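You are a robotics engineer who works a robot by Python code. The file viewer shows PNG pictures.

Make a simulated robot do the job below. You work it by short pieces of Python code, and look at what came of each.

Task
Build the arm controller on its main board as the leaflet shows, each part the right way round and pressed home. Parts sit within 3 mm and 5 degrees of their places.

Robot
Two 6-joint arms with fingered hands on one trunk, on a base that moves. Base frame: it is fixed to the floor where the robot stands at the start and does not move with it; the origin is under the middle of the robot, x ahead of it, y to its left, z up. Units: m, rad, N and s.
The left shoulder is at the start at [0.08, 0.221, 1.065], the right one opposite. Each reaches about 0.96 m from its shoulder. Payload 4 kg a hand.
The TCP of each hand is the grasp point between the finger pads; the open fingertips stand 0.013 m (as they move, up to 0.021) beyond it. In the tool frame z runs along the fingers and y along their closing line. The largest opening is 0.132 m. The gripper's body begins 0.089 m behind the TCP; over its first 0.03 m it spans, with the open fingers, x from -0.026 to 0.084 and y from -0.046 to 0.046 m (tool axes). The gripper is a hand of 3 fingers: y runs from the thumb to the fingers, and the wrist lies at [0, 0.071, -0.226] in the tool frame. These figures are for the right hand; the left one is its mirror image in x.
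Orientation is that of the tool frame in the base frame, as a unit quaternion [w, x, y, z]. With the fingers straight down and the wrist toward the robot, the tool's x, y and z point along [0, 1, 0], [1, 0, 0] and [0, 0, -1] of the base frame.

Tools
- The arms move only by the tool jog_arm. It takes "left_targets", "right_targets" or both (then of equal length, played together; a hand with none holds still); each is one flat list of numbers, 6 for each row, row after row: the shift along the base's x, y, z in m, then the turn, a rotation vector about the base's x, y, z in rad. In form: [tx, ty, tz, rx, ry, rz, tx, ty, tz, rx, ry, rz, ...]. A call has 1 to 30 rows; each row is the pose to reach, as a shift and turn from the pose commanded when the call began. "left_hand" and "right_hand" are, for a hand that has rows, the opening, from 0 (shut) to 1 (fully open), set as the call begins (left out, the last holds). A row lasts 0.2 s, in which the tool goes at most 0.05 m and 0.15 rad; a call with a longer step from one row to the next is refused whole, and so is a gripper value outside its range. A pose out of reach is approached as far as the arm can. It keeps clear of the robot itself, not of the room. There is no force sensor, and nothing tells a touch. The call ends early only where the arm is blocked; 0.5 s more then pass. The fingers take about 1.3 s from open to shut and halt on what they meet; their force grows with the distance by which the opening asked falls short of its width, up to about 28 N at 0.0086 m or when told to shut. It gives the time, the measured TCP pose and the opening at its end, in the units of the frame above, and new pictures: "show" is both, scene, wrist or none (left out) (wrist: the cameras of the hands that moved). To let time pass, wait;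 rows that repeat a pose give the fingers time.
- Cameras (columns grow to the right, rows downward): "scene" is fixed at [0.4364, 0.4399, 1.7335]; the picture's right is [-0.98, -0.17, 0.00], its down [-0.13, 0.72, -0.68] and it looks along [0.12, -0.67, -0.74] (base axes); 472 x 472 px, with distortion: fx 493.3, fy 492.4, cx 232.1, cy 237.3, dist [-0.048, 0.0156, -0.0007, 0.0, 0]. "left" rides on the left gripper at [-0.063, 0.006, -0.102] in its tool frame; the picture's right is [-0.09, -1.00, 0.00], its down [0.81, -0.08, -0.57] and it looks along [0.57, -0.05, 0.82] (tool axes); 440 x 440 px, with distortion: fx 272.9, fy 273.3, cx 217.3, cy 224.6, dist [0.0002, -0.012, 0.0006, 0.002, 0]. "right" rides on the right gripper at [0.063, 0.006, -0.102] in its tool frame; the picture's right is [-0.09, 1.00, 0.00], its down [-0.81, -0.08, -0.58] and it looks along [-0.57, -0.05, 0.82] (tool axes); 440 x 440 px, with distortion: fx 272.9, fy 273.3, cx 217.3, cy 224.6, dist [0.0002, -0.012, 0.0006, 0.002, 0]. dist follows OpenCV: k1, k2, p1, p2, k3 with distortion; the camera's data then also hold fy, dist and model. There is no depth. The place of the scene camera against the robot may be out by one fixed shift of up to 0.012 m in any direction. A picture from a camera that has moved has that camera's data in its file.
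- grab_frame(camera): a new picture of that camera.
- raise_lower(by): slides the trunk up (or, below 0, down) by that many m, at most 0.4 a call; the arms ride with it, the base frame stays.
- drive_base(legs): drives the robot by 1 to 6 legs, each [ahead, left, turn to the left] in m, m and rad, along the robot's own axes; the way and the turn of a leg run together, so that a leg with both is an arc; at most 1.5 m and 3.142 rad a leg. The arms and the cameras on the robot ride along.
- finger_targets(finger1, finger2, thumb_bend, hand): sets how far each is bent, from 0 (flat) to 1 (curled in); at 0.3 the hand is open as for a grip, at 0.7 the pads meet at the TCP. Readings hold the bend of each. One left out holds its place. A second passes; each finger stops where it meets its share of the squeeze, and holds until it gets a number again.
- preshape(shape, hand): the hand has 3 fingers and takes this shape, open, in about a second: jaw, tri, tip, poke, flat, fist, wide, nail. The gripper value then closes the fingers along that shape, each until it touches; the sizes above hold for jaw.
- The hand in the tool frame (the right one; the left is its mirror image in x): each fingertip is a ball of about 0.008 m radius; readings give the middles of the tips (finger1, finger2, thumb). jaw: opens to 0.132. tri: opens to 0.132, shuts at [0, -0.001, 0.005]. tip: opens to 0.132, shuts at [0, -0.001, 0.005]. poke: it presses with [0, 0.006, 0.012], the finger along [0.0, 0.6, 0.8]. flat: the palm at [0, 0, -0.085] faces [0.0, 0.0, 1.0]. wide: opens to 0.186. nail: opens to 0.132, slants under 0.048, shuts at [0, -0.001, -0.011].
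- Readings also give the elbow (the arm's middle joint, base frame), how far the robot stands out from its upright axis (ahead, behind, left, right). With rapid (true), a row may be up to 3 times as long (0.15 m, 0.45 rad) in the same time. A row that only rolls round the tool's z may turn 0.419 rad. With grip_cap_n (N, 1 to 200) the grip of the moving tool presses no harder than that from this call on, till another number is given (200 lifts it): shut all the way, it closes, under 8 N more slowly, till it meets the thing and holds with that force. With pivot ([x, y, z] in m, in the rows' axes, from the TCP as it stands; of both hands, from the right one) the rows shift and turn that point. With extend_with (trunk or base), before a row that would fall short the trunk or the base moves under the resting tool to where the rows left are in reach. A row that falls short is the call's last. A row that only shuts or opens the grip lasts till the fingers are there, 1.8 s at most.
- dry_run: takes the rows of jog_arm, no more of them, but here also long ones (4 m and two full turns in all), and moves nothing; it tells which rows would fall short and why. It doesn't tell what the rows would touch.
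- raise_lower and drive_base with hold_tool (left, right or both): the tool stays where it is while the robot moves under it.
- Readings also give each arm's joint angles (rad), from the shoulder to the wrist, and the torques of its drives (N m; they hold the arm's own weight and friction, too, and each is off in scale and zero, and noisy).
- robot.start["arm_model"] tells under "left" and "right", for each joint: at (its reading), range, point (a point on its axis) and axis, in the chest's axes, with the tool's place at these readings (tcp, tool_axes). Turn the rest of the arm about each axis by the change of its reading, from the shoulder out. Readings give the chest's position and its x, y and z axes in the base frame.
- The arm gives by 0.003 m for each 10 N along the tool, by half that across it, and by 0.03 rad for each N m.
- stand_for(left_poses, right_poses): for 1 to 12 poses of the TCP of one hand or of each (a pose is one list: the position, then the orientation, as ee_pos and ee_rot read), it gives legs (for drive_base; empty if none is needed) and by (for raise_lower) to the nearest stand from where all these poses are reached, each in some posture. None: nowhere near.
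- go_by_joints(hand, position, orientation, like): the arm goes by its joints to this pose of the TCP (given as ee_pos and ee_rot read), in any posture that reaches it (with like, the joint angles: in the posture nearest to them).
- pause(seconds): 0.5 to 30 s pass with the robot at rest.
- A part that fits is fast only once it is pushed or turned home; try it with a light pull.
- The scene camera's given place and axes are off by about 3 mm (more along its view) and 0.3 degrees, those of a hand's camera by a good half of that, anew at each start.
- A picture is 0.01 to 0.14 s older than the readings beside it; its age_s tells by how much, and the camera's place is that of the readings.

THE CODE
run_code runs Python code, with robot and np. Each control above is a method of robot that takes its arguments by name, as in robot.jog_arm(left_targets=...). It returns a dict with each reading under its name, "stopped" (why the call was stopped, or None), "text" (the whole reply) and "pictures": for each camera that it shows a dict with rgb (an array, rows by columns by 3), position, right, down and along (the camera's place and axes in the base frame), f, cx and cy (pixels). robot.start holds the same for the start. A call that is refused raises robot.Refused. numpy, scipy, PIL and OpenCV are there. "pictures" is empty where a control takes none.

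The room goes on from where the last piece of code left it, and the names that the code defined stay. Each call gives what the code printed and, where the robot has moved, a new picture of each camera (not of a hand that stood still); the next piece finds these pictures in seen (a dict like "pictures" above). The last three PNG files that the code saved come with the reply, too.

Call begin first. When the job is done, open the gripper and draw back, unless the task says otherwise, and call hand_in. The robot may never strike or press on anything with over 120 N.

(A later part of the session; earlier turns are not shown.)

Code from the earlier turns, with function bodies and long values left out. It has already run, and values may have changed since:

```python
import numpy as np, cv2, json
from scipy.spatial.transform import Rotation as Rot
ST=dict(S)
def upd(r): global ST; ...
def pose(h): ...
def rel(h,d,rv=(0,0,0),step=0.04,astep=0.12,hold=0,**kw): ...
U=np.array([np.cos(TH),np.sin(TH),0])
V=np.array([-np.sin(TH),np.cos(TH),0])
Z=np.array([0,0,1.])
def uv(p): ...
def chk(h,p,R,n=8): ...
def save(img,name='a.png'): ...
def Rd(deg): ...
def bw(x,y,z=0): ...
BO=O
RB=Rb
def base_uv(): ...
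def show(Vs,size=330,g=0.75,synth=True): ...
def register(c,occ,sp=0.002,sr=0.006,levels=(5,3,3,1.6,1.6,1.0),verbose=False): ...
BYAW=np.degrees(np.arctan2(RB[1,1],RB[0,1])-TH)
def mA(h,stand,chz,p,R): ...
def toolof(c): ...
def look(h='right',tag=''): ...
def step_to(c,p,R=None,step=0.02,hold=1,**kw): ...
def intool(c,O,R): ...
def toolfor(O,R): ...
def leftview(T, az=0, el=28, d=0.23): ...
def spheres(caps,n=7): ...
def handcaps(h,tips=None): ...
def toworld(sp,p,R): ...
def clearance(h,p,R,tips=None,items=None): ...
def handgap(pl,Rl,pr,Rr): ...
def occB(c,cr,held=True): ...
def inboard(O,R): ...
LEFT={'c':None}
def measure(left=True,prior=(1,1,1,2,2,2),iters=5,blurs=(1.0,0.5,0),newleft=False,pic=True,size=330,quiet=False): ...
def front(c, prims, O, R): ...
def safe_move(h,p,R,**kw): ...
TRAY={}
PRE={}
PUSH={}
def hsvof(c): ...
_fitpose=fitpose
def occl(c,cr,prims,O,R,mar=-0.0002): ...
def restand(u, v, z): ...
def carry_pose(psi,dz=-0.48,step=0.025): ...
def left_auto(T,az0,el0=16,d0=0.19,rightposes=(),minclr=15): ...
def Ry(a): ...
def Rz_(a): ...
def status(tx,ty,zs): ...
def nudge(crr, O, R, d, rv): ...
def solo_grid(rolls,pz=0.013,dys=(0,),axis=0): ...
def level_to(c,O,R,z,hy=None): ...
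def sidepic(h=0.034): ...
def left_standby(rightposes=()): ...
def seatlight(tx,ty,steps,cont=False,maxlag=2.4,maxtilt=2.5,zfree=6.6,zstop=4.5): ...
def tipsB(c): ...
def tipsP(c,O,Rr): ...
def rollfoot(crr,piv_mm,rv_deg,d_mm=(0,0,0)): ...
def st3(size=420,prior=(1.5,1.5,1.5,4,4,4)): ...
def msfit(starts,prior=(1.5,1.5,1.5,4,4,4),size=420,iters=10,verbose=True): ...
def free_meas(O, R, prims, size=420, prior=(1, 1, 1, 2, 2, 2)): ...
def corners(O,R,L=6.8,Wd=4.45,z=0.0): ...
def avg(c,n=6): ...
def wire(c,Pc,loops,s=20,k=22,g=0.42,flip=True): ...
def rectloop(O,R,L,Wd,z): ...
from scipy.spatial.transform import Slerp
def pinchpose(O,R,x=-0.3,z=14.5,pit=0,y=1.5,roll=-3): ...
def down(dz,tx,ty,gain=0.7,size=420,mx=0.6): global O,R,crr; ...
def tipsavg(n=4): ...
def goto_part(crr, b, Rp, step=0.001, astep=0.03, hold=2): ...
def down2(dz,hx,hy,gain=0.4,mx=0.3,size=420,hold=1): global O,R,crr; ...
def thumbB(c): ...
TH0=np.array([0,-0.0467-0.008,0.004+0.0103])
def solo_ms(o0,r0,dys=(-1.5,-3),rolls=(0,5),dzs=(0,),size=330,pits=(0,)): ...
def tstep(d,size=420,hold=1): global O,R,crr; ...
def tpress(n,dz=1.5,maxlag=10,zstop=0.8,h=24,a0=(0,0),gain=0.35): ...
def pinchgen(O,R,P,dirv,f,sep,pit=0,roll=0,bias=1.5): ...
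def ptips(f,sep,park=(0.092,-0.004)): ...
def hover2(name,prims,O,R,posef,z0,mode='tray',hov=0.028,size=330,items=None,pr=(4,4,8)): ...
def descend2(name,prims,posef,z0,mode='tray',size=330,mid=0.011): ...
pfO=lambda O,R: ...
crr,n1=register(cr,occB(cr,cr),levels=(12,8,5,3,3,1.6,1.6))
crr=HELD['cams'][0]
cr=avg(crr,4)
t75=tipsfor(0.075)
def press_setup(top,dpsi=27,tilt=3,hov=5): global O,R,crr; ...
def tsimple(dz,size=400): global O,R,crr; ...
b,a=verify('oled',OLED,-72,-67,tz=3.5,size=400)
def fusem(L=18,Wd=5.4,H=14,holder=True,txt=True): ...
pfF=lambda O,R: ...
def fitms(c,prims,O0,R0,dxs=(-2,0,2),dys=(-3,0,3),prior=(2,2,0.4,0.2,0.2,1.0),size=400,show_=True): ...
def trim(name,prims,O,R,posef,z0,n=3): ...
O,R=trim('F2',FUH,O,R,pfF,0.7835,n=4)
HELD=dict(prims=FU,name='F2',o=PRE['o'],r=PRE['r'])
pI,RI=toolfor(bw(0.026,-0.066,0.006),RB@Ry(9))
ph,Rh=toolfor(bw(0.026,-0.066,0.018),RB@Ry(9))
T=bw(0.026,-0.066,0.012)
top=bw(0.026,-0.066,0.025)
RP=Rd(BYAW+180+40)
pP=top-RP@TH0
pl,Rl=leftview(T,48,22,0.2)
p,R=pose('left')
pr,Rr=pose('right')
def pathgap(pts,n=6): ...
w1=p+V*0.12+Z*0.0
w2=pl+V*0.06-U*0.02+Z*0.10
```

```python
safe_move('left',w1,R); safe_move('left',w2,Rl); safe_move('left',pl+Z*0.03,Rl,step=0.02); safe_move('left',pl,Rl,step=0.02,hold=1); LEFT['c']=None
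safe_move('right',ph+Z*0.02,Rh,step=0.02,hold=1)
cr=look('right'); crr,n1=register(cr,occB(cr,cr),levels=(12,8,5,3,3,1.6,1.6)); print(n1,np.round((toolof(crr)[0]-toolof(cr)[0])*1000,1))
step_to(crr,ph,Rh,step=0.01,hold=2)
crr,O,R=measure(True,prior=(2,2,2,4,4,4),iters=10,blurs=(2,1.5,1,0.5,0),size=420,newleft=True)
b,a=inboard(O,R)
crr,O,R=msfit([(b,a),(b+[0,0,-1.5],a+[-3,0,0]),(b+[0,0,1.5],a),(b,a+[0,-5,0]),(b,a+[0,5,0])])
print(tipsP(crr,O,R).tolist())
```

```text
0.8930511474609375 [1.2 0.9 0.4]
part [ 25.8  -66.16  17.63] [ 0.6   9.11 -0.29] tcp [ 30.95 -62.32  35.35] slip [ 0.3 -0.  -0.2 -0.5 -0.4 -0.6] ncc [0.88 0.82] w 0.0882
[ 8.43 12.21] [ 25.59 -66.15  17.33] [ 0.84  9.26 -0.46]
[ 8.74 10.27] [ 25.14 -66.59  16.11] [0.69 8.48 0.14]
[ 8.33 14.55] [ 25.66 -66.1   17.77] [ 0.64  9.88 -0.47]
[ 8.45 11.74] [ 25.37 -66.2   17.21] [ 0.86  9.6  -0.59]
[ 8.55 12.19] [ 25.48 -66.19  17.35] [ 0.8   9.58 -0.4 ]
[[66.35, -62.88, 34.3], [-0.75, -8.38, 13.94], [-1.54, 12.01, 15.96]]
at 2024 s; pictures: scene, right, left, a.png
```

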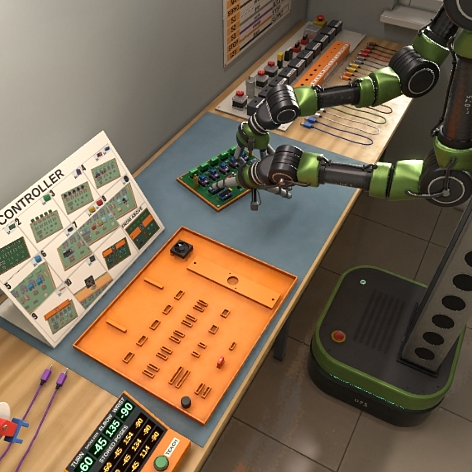

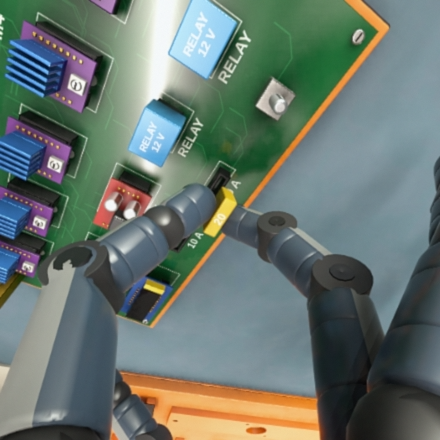

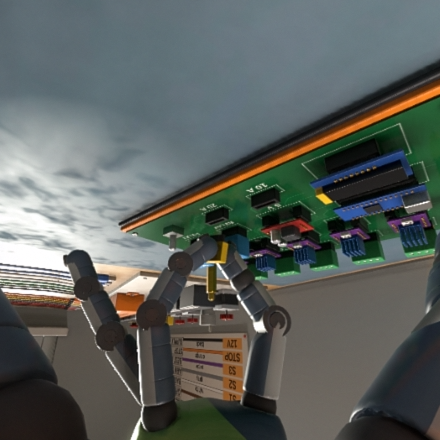

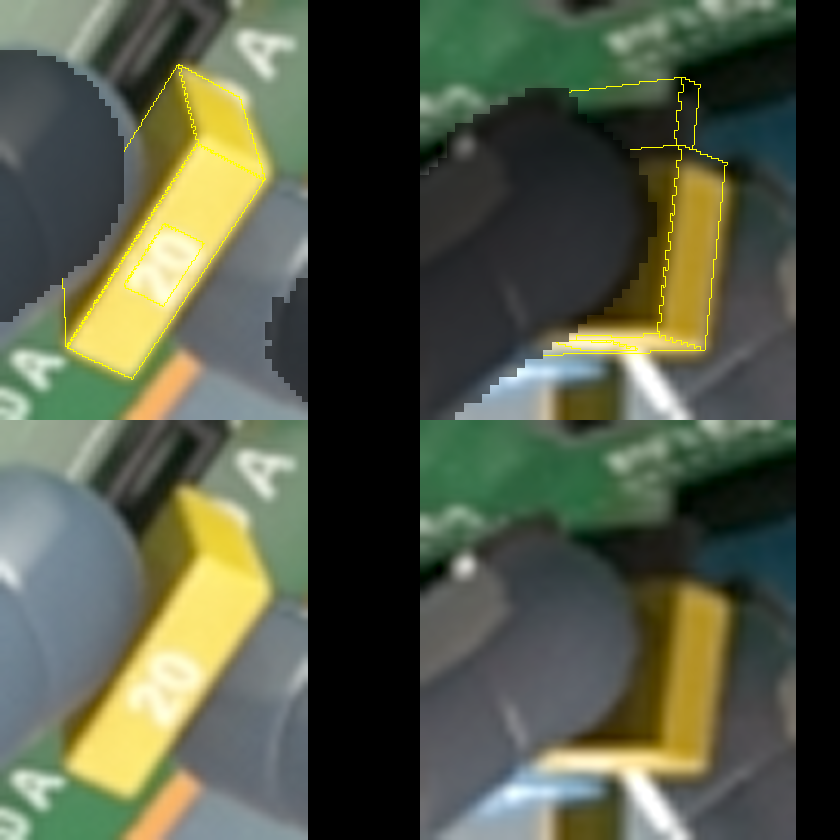

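```python
def geofit_held(mf,g0,steps,cams,O,R,size=420):
    # coordinate search on the shape numbers, refitting the pose each time
    crr=cams[0]
    def ev(g,O,R):
        pr=mf(*g); ms=[occl(c,crr,pr,O,R)|front(c,pr,O,R) for c in cams]
        O,R,x,sd,Vs=_fitpose(cams,pr,O,R,(1.5,1.5,1.5,4,4,4),ms,6,(1.2,0.8,0.5,0),4)
        return sum(np.minimum(np.abs(v.img-v.m0).mean(2),40)[v.use].mean() for v in Vs),O,R,Vs
    g=np.array(g0,float); e,O,R,Vs=ev(g,O,R); e,O,R,Vs=ev(g,O,R)
    for rep in range(3):
        for j,s in enumerate(steps):
            if not s: continue
            for sg in (1,-1):
                g2=g.copy(); g2[j]+=sg*s/(1+rep*0.5); e2,O2,R2,V2=ev(g2,O,R)
                if e2<e: e,O,R,Vs,g=e2,O2,R2,V2,g2; break
        print(np.round(g,2),round(float(e),2),*[np.round(t,2) for t in inboard(O,R)])
    save(show(Vs,size)); return tuple(g),O,R
cams=[avg(c,4) for c in HELD['cams']]
g,O,R=geofit_held(lambda L,Wd,H:fusem(L,Wd,H,holder=False),(17.9,5.4,13.7),(0.3,0.2,0.4),cams,O+R[:,2]*0.0013,R)
```

```text
[18.2  5.6 13.7] 14.07 [ 25.13 -66.19  17.34] [ 1.95  9.23 -0.46]
[18.2   5.6  13.43] 13.72 [ 25.14 -66.27  17.47] [ 1.89  9.05 -0.47]
[18.2   5.6  13.43] 13.72 [ 25.14 -66.27  17.47] [ 1.89  9.05 -0.47]
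at 2024 s; pictures: a.png
```

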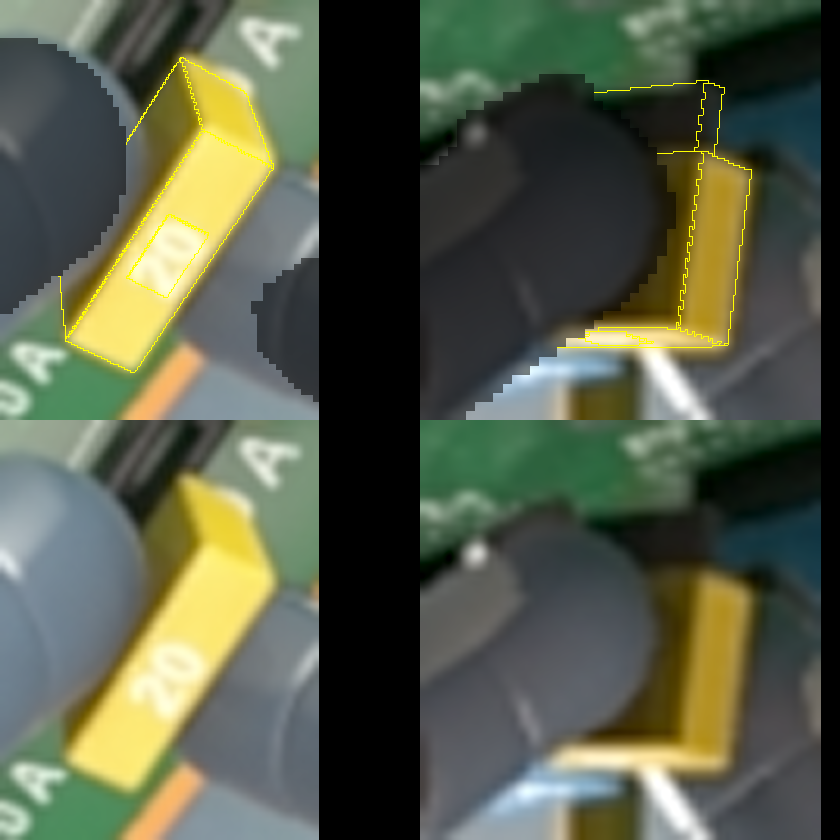

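```python
gFu=(18.2,5.6,13.4); FUH=fusem(*gFu); FU=fusem(*gFu,holder=False); HELD['prims']=FU; HELD['o'],HELD['r']=intool(HELD['cams'][0],O,R); crr=HELD['cams'][0]
def corners(O,R,L=6.75,Wd=1.0,z=1.5):
    return np.round([RB.T@(O+R@np.array([sx*L,sy*Wd,z])*1e-3-BO)*1000 for sx in (1,-1) for sy in (1,-1)],1)
goto_part(crr,(25.7,-66,12),Ry(7),step=0.002)
r=upd(robot.finger_targets(hand='right',finger2=0.717,thumb_bend=0.717)); r=upd(robot.pause(seconds=0.6)); print(r['right_fingertips'])
crr,O,R=st3()
b,a=inboard(O,R)
crr,O,R=msfit([(b,a),(b+[0,-1.2,-1.3],a+[-5,0,0]),(b+[0,1.2,-1.3],a+[5,0,0])])
print(tipsP(crr,O,R).tolist())
```

```text
[[0.0121, 0.0927, -0.0055], [-0.0112, 0.0077, 0.0054], [0.0003, -0.0076, 0.0039]]
part [ 26.13 -66.6   11.73] [-0.39  6.74 -2.98] tcp [ 30.46 -61.09  29.52] slip [-1.2 -0.   0.2  0.3  0.5 -2.9] ncc [0.84 0.85] w 0.086
 corners [[33.1, -66.0, 12.4], [33.0, -68.0, 12.4], [19.7, -65.2, 14.0], [19.6, -67.2, 14.0]]
 tipsB [[26.3, -74.12, 24.33], [26.22, -54.95, 25.35]]  tipsP [[-0.91, -7.62, 12.5], [-2.12, 11.51, 13.58]] 5.81
[8.57 8.1 ] [ 26.36 -66.88  11.72] [-1.16  6.17 -3.02]
[8.52 8.  ] [ 26.01 -66.99  11.66] [-1.34  7.01 -3.23]
[8.58 7.9 ] [ 26.25 -66.75  11.72] [-0.81  6.52 -3.11]
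[[69.35, -57.47, 33.71], [-0.97, -7.57, 12.45], [-2.22, 11.55, 13.67]]
at 2026 s; pictures: scene, right, a.png
```

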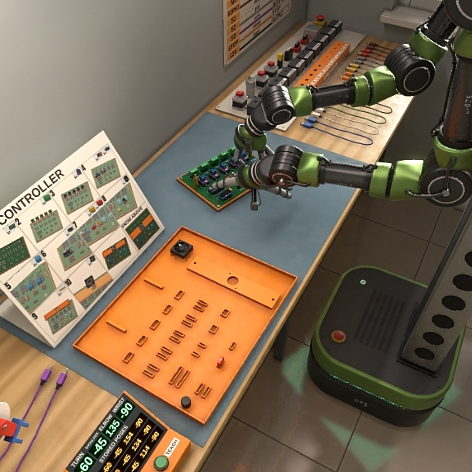

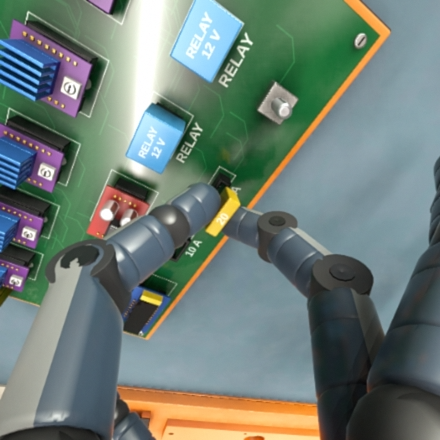

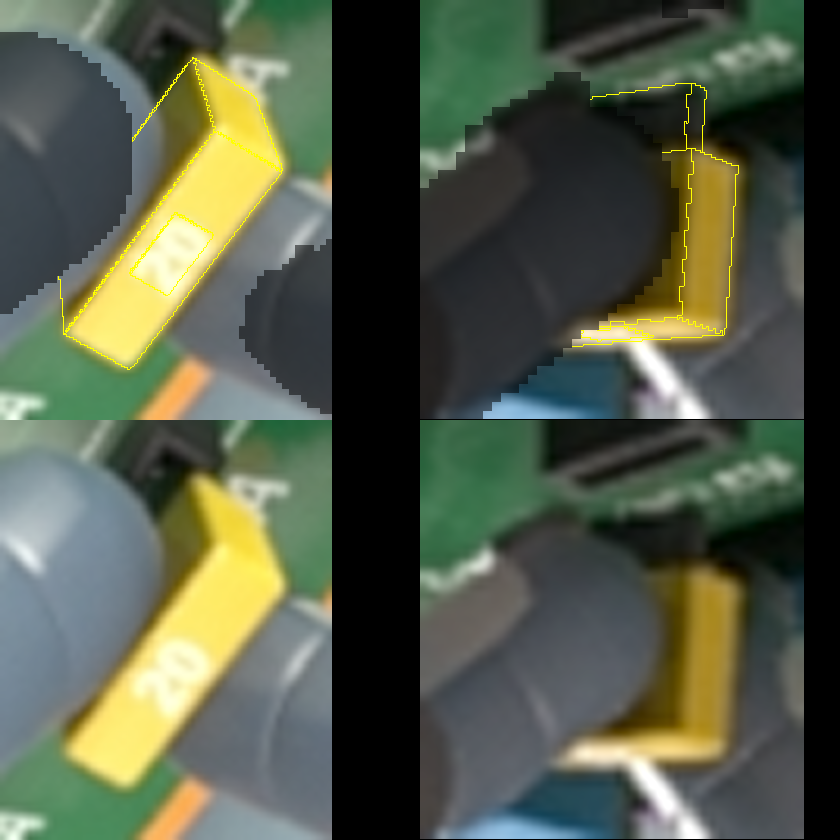

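```python
goto_part(crr,(25.7,-66,9.6),Ry(7),step=0.002,hold=3)
crr,O,R=st3()
PUSH['cmd']=(RB.T@(toolof(crr)[0]-BO))[2]*1000
for k in range(3):
    b,a=inboard(O,R)
    if abs(b[1]+66)<0.25 and 25.2<b[0]<25.95: break
    b,a=down(0.0,25.6,-66.0,gain=0.6,mx=0.8)
def fuseclose(tx):
    Sf=bw(tx/1e3,-0.066,0); cl=avg(HELD['cams'][1],6); cr=avg(HELD['cams'][0],4)
    loops=[(rectloop(Sf,RB,14.3,2.9,8.0),(255,255,0)),(rectloop(Sf,RB,17.7,6.3,8.0),(255,255,0)),(rectloop(O,R,13.5,2.0,1.8),(255,0,0)),(rectloop(O,R,18.2,5.6,7.5),(255,0,255))]
    save(np.vstack([wire(cl,Sf+Z*0.011,loops,s=20,k=19,g=0.5),wire(cr,Sf+Z*0.010+RB[:,0]*0.004,loops,s=20,k=19,g=0.5,flip=False)]),'b.png')
fuseclose(26)
```

```text
part [ 25.78 -66.42   9.38] [-0.03  6.95 -0.2 ] tcp [ 29.83 -60.84  27.25] slip [-0.1  0.   0.   0.2  0.1  0.1] ncc [0.88 0.84] w 0.086
 corners [[32.7, -65.4, 10.0], [32.7, -67.4, 10.1], [19.3, -65.4, 11.7], [19.3, -67.4, 11.7]]
 tipsB [[26.27, -73.95, 21.82], [25.28, -54.82, 23.23]]  tipsP [[-1.0, -7.53, 12.41], [-2.22, 11.59, 13.69]] 6.36
part [ 26.3  -65.66   9.49] [ 0.4  6.8 -0.2] tcp [ 30.3 -60.2  27.3] lag 0.1 tipsP [[-1.1, -7.6, 12.4], [-2.3, 11.5, 13.6]] [11.66, -0.66, 5.77]
part [ 25.96 -65.91   9.59] [ 0.9  6.6 -0.3] tcp [ 29.9 -60.6  27.5] lag 0.3 tipsP [[-1.0, -7.6, 12.6], [-2.3, 11.5, 13.6]] [12.21, -0.75, 5.75]
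part [ 25.61 -66.19   9.75] [ 0.8  6.4 -0.2] tcp [ 29.5 -60.9  27.7] lag 0.4 tipsP [[-1.1, -7.6, 12.6], [-2.3, 11.5, 13.6]] [11.98, -0.23, 5.78]
at 2030 s; pictures: scene, a.png, b.png
```

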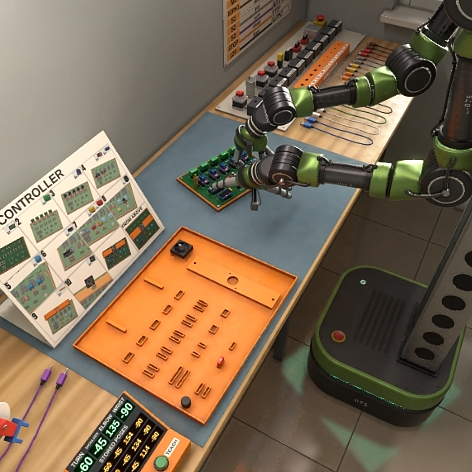

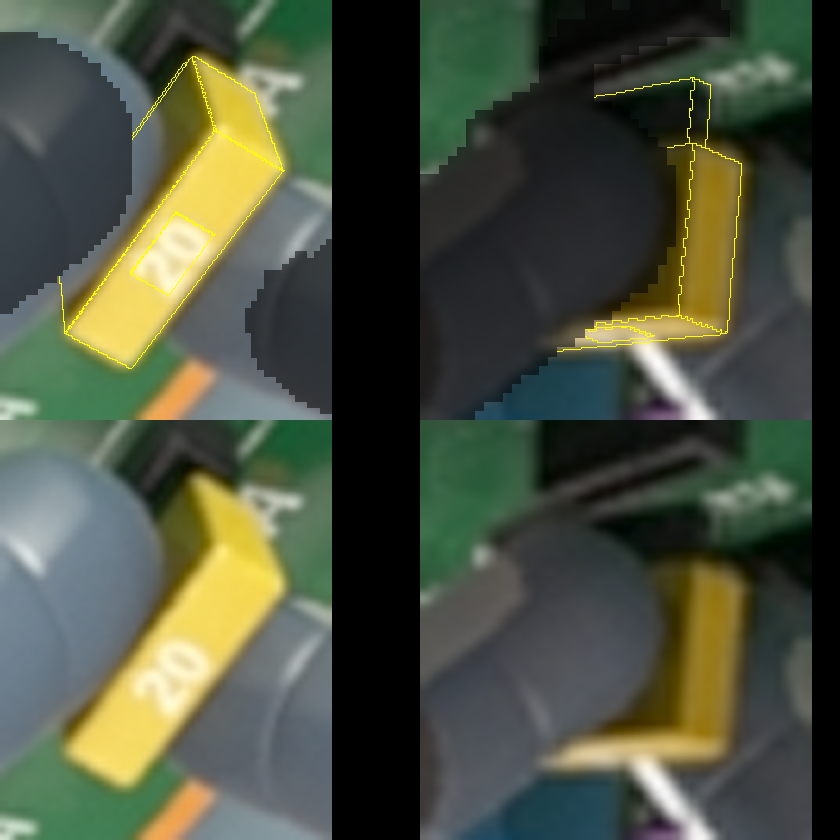

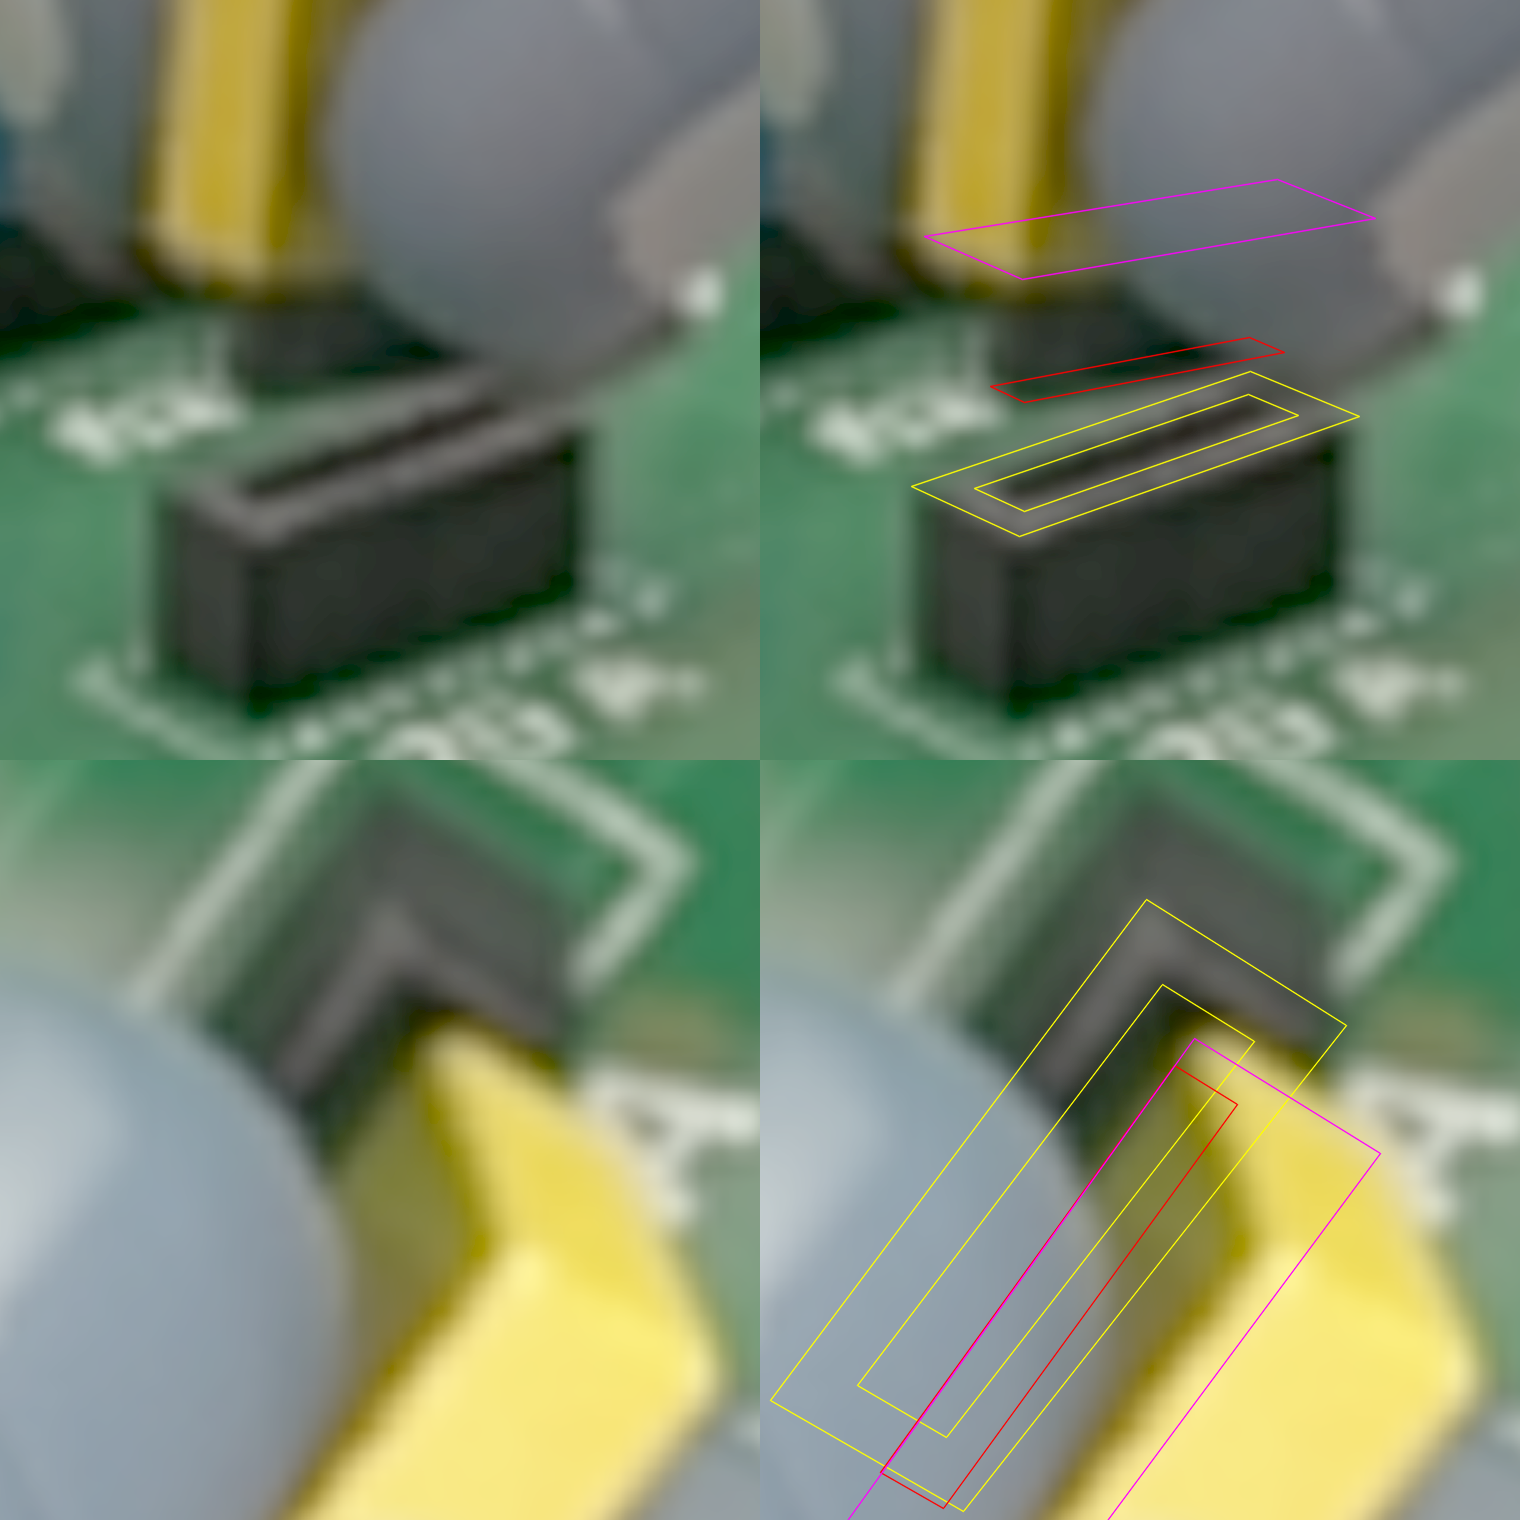

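```python
for dz in (1.0,1.0,1.0,1.0):
    b,a=down(dz,25.75,-66.05,gain=0.4,mx=0.2)
    if abs(a[1]-6.6)>3 or abs(a[0])>3 or PUSH['lag']>2.2: break
```

```text
part [ 25.54 -65.97   8.06] [ 1.3  6.1 -0.3] tcp [ 29.3 -60.8  25.9] lag -0.3 tipsP [[-1.1, -7.6, 12.6], [-2.3, 11.5, 13.4]] [11.34, -0.02, 5.91]
part [ 25.35 -66.27   7.61] [ 0.6  6.2 -0.4] tcp [ 29.2 -60.8  25.4] lag 0.1 tipsP [[-1.0, -7.5, 12.4], [-2.3, 11.6, 13.5]] [11.9, -0.56, 5.28]
part [ 25.63 -65.23   7.3 ] [ 2.3  7.  -0.4] tcp [ 29.5 -60.5  24.9] lag 0.6 tipsP [[-1.2, -7.9, 12.4], [-2.4, 11.3, 12.9]] [12.41, -0.26, 5.14]
part [ 25.72 -65.42   6.33] [ 3.5  6.9 -0.4] tcp [ 29.6 -61.   23.7] lag 0.5 tipsP [[-1.1, -7.9, 12.4], [-2.3, 11.2, 12.5]] [10.85, -0.47, 4.93]
at 2032 s; pictures: scene, right, a.png
```

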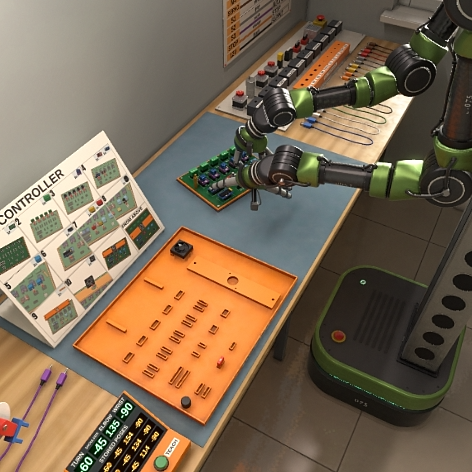

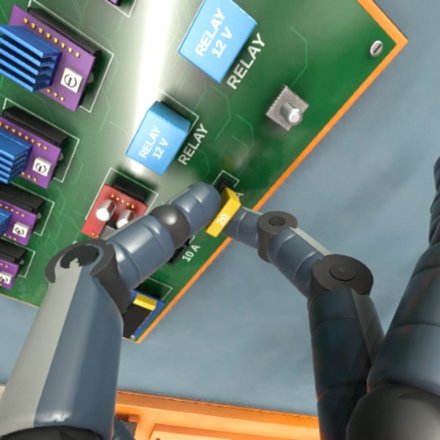

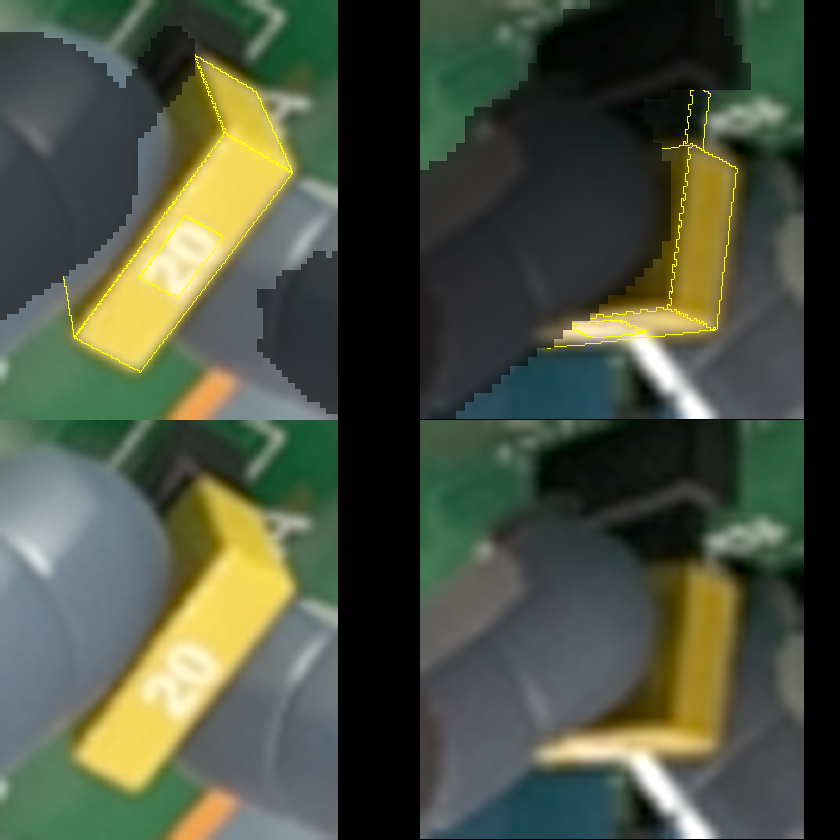

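```python
for dz in (0.6,1.0,1.0):
    b,a=down2(dz,29.2,-60.4,gain=0.6,mx=0.45)
    if not(-2<a[1]<11) or abs(a[0])>6 or b[2]<5.2 or PUSH['lag']>3.2: break
fuseclose(26)
```

```text
part [ 25.8  -65.76   6.18] [ 1.4  8.1 -0.4] tcp [ 30.  -60.7  23.6] lag 0.9 dz 17.4 tipsP [[-1.0, -7.7, 12.1], [-2.3, 11.4, 12.9]] [11.43, 4.82]
part [ 23.84 -65.46   4.57] [-4.1 10.3 -0.4] tcp [ 29.3 -60.2  22.2] lag 0.5 dz 17.6 tipsP [[-1.4, -8.2, 12.9], [-4.0, 11.9, 15.0]] [11.75, 5.82]
at 2034 s; pictures: scene, right, a.png, b.png
```

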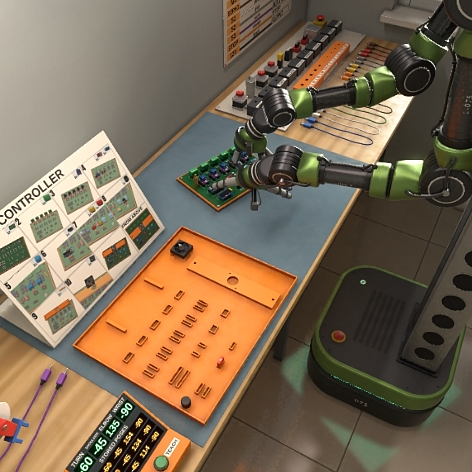

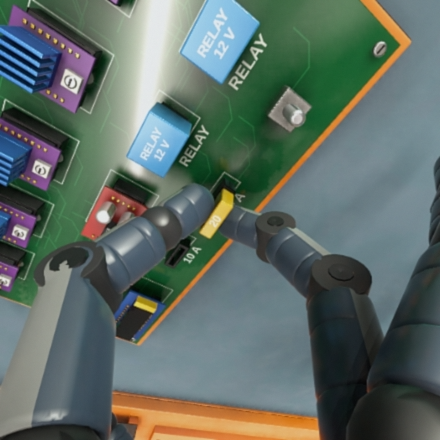

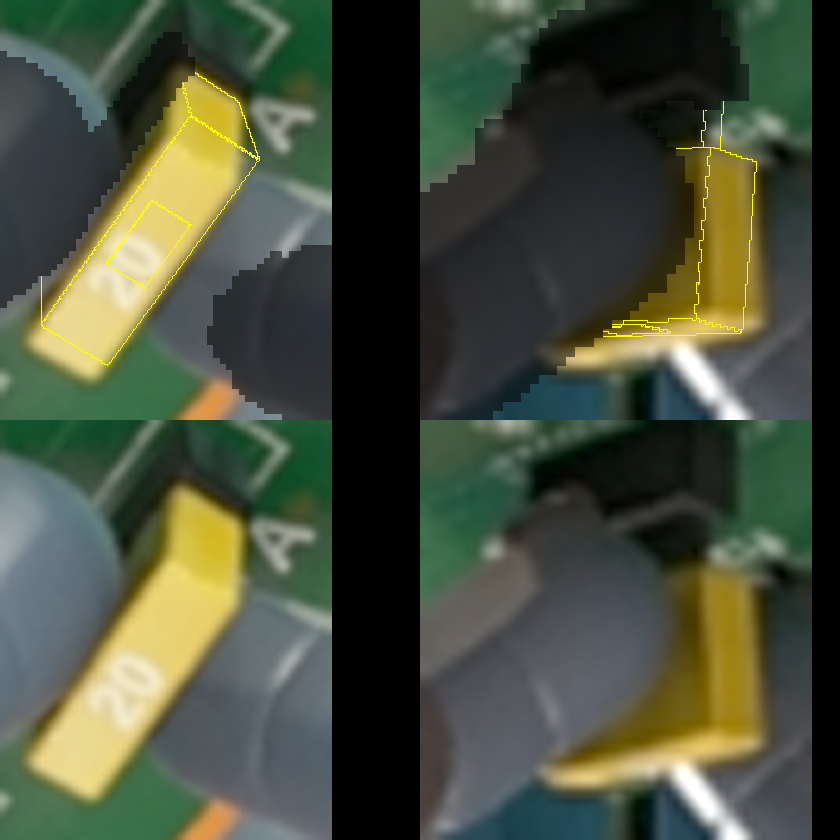

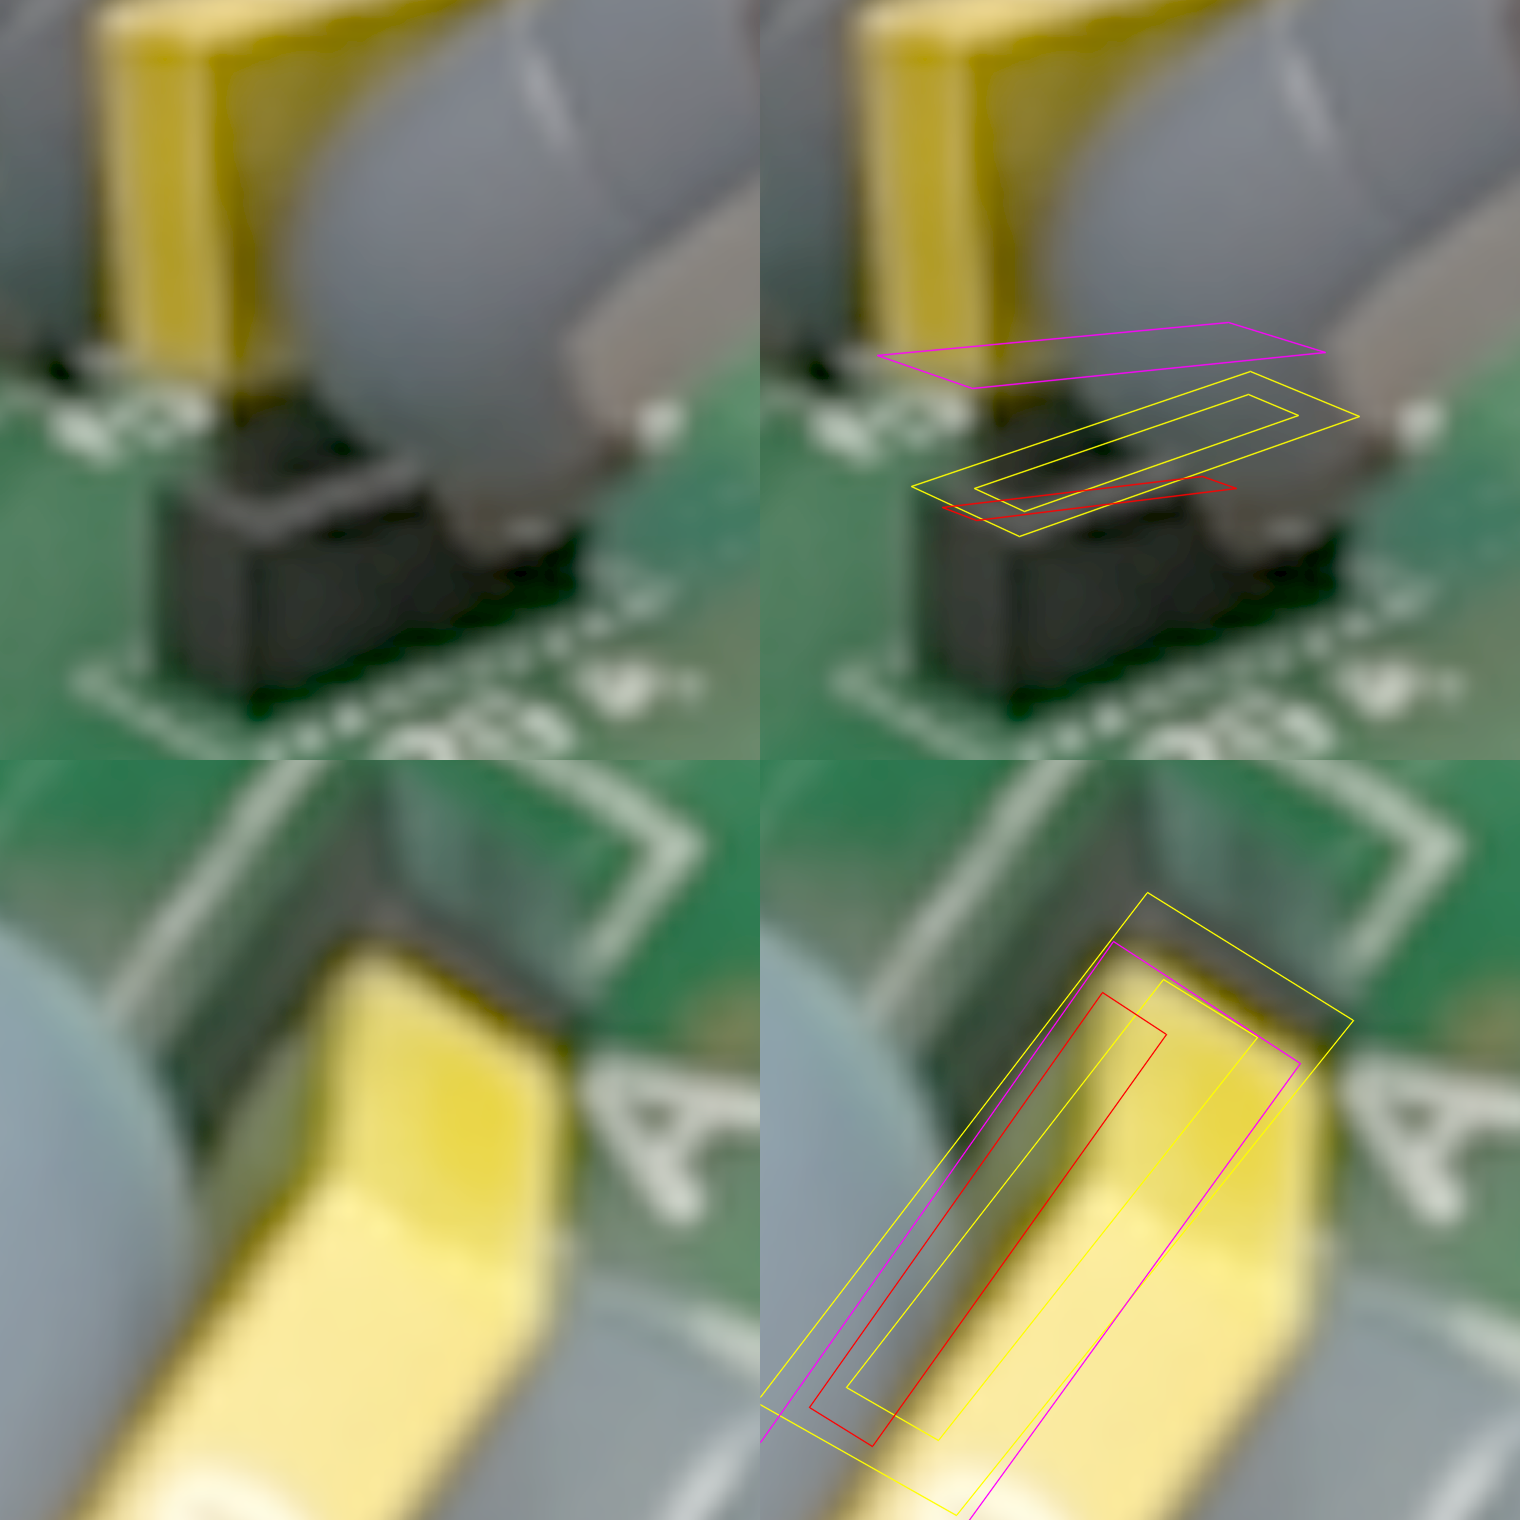

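```python
crr,O,R=msfit([((26,-66,z),(ro,pi_,0)) for z in (5.2,6) for ro in (-5,-10) for pi_ in (0,5)])
print(tipsP(crr,O,R).tolist(),corners(O,R).tolist(),ST['right_fingertips'])
```

```text
[7.22 6.95] [ 25.52 -65.83   5.72] [-6.5   1.35  2.98]
[7.21 7.09] [ 25.62 -65.8    5.69] [-6.46  1.13  2.96]
[7.38 7.49] [ 25.71 -65.9    5.74] [-6.77  0.84  3.03]
[7.39 7.36] [ 25.49 -65.8    5.71] [-6.44  1.88  2.88]
[7.62 6.72] [ 25.59 -65.67   5.69] [-6.    1.07  2.89]
[7.53 7.23] [ 25.72 -65.8    5.67] [-6.45  0.91  2.94]
[7.18 7.12] [ 25.57 -65.92   5.73] [-6.79  1.21  3.01]
[7.57 7.19] [ 25.66 -65.8    5.66] [-6.43  1.08  2.89]
[[68.67, -63.88, 18.42], [-1.45, -8.2, 11.44], [-2.54, 11.91, 14.84]] [[32.2, -64.3, 6.9], [32.3, -66.3, 7.1], [18.8, -65.0, 7.3], [18.9, -67.0, 7.5]] [[0.0121, 0.0927, -0.0055], [-0.0116, 0.0066, 0.0041], [-0.0002, -0.0103, 0.0028]]
at 2034 s; pictures: a.png
```

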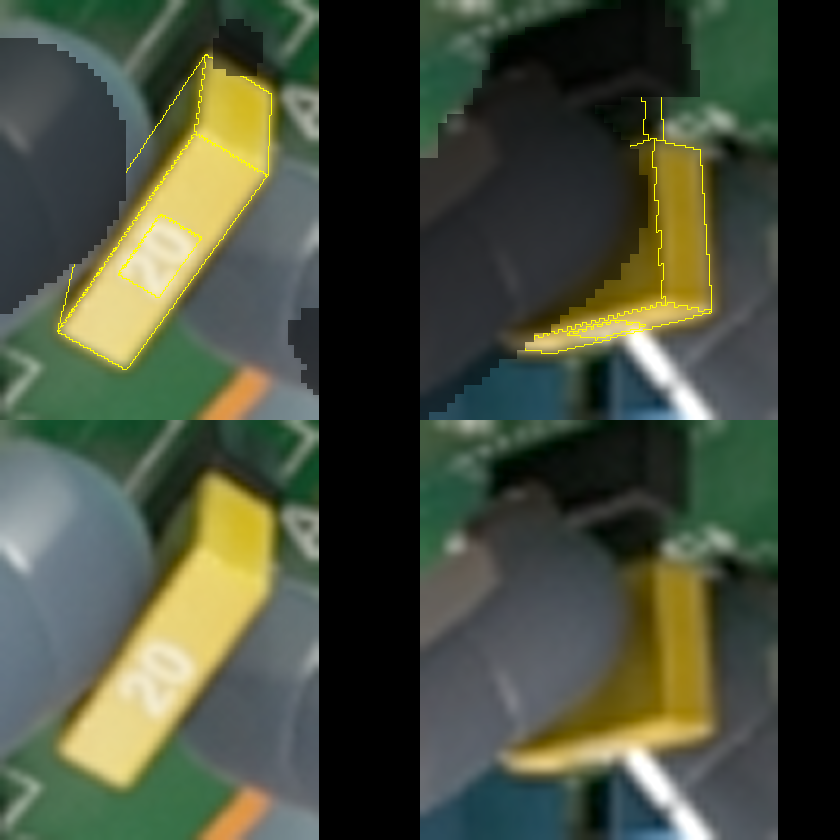

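```python
def down3(d,tx,ty,rv=(0,0,0),size=420,hold=1):
    global crr,O,R
    r=rel('right',RB@np.array(d)*1e-3,RB@np.radians(rv),step=0.003,hold=hold); PUSH['cmd']+=d[2]
    b,a=inboard(O,R); measure(True,iters=1,blurs=(0.7,),quiet=True,pic=False)
    st=[(b,a)]+[((tx,ty,b[2]-dz),(ro,a[1]*0.5,0)) for ro,dz in ((0,0),(-6,0),(6,0),(0,2))]
    crr,O,R=msfit(st,verbose=False,size=size,iters=8)
    b,a=inboard(O,R); tc=RB.T@(toolof(crr)[0]-BO)*1000; PUSH['lag']=tc[2]-PUSH['cmd']
    print('part',np.round(b,2),np.round(a,1),'tcp',np.round(tc,1),'lag %.1f'%PUSH['lag'],'dz %.1f'%(tc[2]-b[2]),'tipsP',np.round(tipsP(crr,O,R)[1:],1).tolist(),ST['right_joint torques'][1:4:2])
    return b,a
b,a=down3([0,-0.8,-0.8],26,-66)
for k in range(3):
    b,a=down3([np.clip(-np.radians(a[1])*13*0.4,-.4,.4),np.clip(np.radians(a[0])*13*0.4,-.5,.5),-0.9],26,-66)
    if np.abs(a[:2]).max()>8 or b[2]<4 or PUSH['lag']>3.3: break
```

```text
part [ 25.59 -65.46   5.71] [4.4 6.5 3.2] tcp [ 29.5 -60.9  21.3] lag 0.5 dz 15.6 tipsP [[-2.1, -8.1, 11.2], [-1.9, 10.3, 12.2]] [11.16, 5.81]
part [ 25.51 -65.8    5.67] [3.3 6.2 2.4] tcp [ 29.4 -61.1  21.4] lag 1.5 dz 15.8 tipsP [[-2.0, -8.1, 11.2], [-2.0, 10.2, 12.5]] [10.95, 4.46]
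part [ 25.66 -65.54   5.28] [3.5 2.4 1.6] tcp [ 28.5 -60.8  20.6] lag 1.6 dz 15.3 tipsP [[-2.1, -8.1, 10.8], [-2.3, 10.3, 12.1]] [10.53, 4.26]
part [ 25.56 -65.97   4.96] [-3.6  3.2  1.6] tcp [ 28.3 -60.7  17.4] lag -0.7 dz 12.5 tipsP [[-2.5, -8.8, 7.9], [-3.4, 12.6, 7.5]] [11.98, 5.76]
at 2037 s; pictures: scene, right, a.png
```

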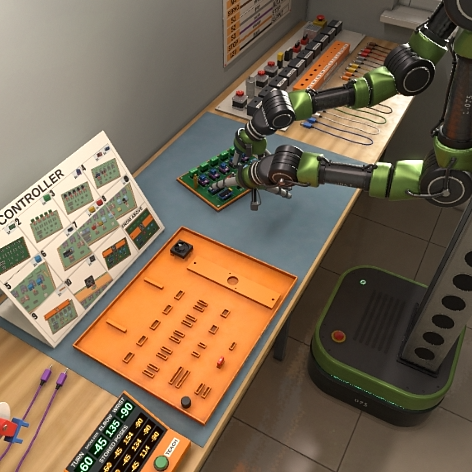

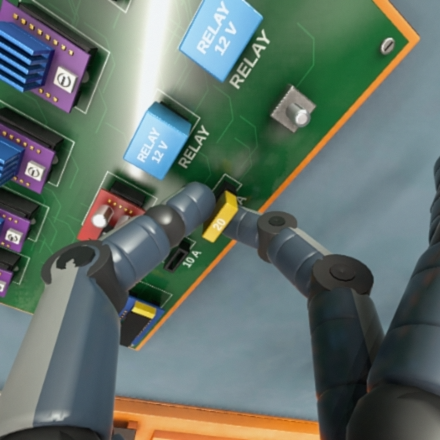

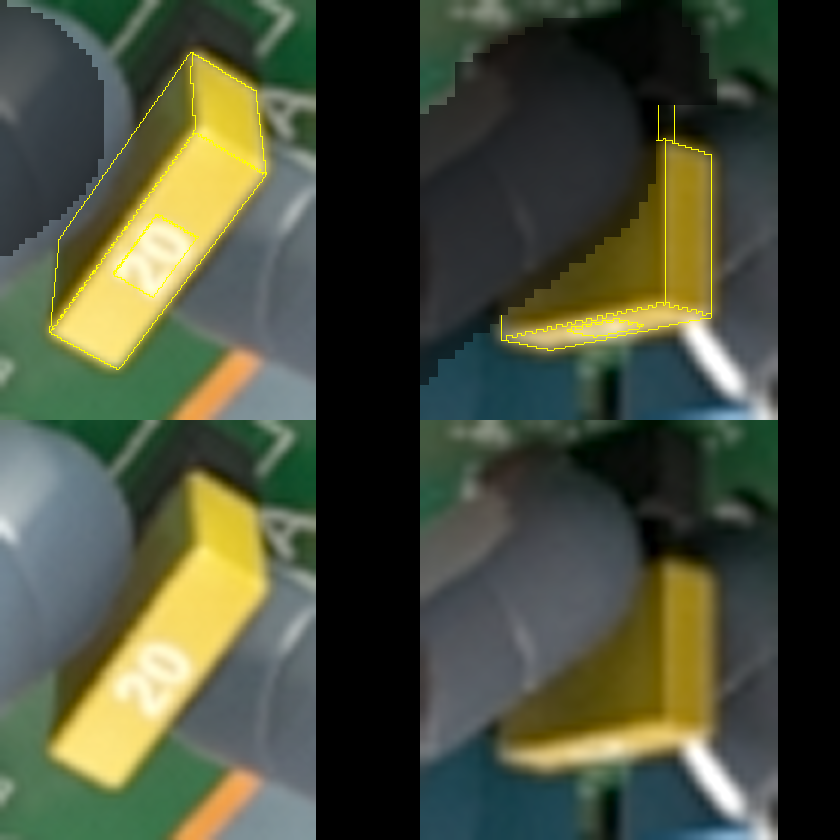

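```python
r=upd(robot.finger_targets(hand='right',finger2=0.68,thumb_bend=0.68)); r=upd(robot.pause(seconds=0.6))
crr,O,R=free_meas(O,R,FU,prior=(1.5,1.5,1.5,5,5,3))
crr,O,R=msfit([((26,-66,5),(ro,pi_,0)) for ro in (-7,0,7) for pi_ in (0,8)])
print(tipsP(crr,O,R).tolist())
```

```text
part [ 25.52 -64.5    5.46] [-1.64  5.68 -0.27] tcp [ 27.63 -60.13  17.46] slip [ 1.2 -0.9  0.5  0.8 -2.9 -2.1] ncc [0.89 0.89] w 0.0915
 corners [[32.4, -63.5, 6.3], [32.4, -65.5, 6.3], [19.0, -63.4, 7.6], [18.9, -65.4, 7.6]]
 tipsB [[26.02, -75.9, 12.3], [20.63, -50.84, 12.17]]  tipsP [[-0.11, -11.6, 6.54], [-5.61, 13.44, 6.58]] 6.2
[16.77  5.82] [ 25.9  -65.4    5.42] [-8.63  2.44  0.32]
[17.32  5.94] [ 25.41 -65.14   5.34] [-6.39  5.66 -0.42]
[10.72  7.52] [ 25.77 -63.1    5.94] [ 7.07  5.26 -1.89]
[11.08  8.15] [ 26.39 -63.77   5.69] [ 5.47  8.33 -3.52]
[12.34  8.89] [ 27.31 -66.36   6.63] [4.18 3.32 0.85]
[12.43  8.23] [ 26.26 -66.34   5.51] [ 6.57 10.35  4.69]
[[69.93, -54.98, 32.34], [0.0, -11.91, 7.9], [-6.03, 12.72, 4.17]]
at 2039 s; pictures: scene, a.png
```

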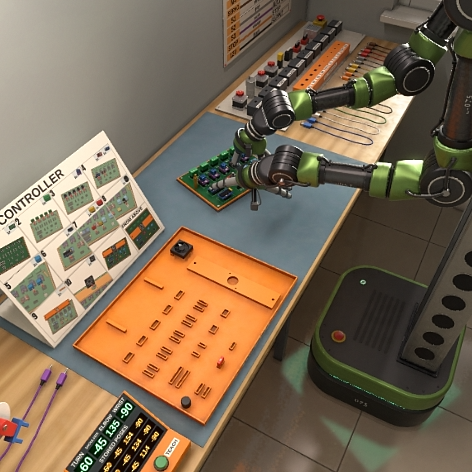

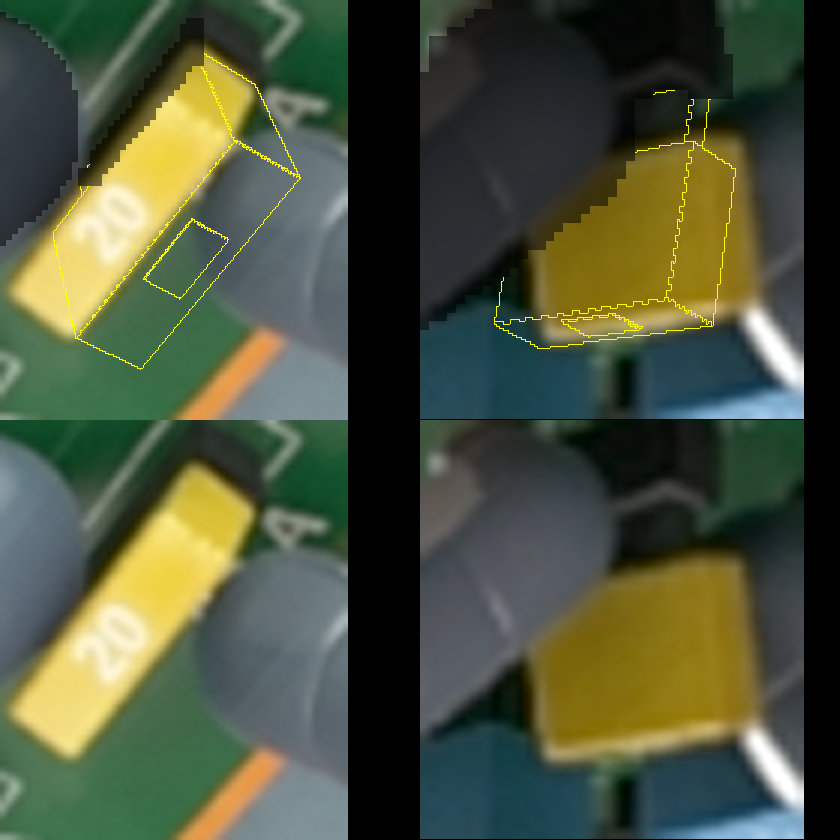

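```python
import inspect
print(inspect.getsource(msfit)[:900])
crr,O,R=msfit([((26,-66,5.2),(ro,pi_,0)) for ro in (-8,-12,-16,-20) for pi_ in (0,5)])
print(inboard(O,R)); print(tipsB(crr)); print(tipsP(crr,O,R))
fuseclose(26)
```

```text
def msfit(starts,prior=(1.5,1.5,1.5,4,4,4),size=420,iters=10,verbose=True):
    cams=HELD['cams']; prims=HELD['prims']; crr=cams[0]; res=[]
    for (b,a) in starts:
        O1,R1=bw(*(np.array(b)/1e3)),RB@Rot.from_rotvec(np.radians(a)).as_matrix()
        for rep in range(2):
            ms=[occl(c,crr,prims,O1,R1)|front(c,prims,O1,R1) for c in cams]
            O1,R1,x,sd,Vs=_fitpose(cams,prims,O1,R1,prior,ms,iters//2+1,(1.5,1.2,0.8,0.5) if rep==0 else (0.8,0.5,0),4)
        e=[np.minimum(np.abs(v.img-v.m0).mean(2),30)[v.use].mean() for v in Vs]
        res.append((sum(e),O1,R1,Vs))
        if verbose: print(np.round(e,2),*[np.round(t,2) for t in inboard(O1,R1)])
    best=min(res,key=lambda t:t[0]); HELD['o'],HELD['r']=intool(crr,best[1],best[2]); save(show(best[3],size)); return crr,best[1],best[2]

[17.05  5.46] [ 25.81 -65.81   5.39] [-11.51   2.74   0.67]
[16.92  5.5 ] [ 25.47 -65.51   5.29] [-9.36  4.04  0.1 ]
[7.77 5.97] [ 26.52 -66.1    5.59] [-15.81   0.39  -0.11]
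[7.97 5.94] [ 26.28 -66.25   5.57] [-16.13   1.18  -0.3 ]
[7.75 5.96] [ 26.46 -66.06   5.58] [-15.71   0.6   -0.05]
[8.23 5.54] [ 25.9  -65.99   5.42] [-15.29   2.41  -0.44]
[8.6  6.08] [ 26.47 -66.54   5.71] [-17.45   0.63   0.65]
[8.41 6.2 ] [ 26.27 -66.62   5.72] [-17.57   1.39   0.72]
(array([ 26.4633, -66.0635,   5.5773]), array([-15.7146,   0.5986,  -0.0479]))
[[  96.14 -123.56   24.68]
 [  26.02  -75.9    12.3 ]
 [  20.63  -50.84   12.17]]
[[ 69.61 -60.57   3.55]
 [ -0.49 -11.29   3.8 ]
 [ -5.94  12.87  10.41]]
at 2039 s; pictures: a.png, b.png
```

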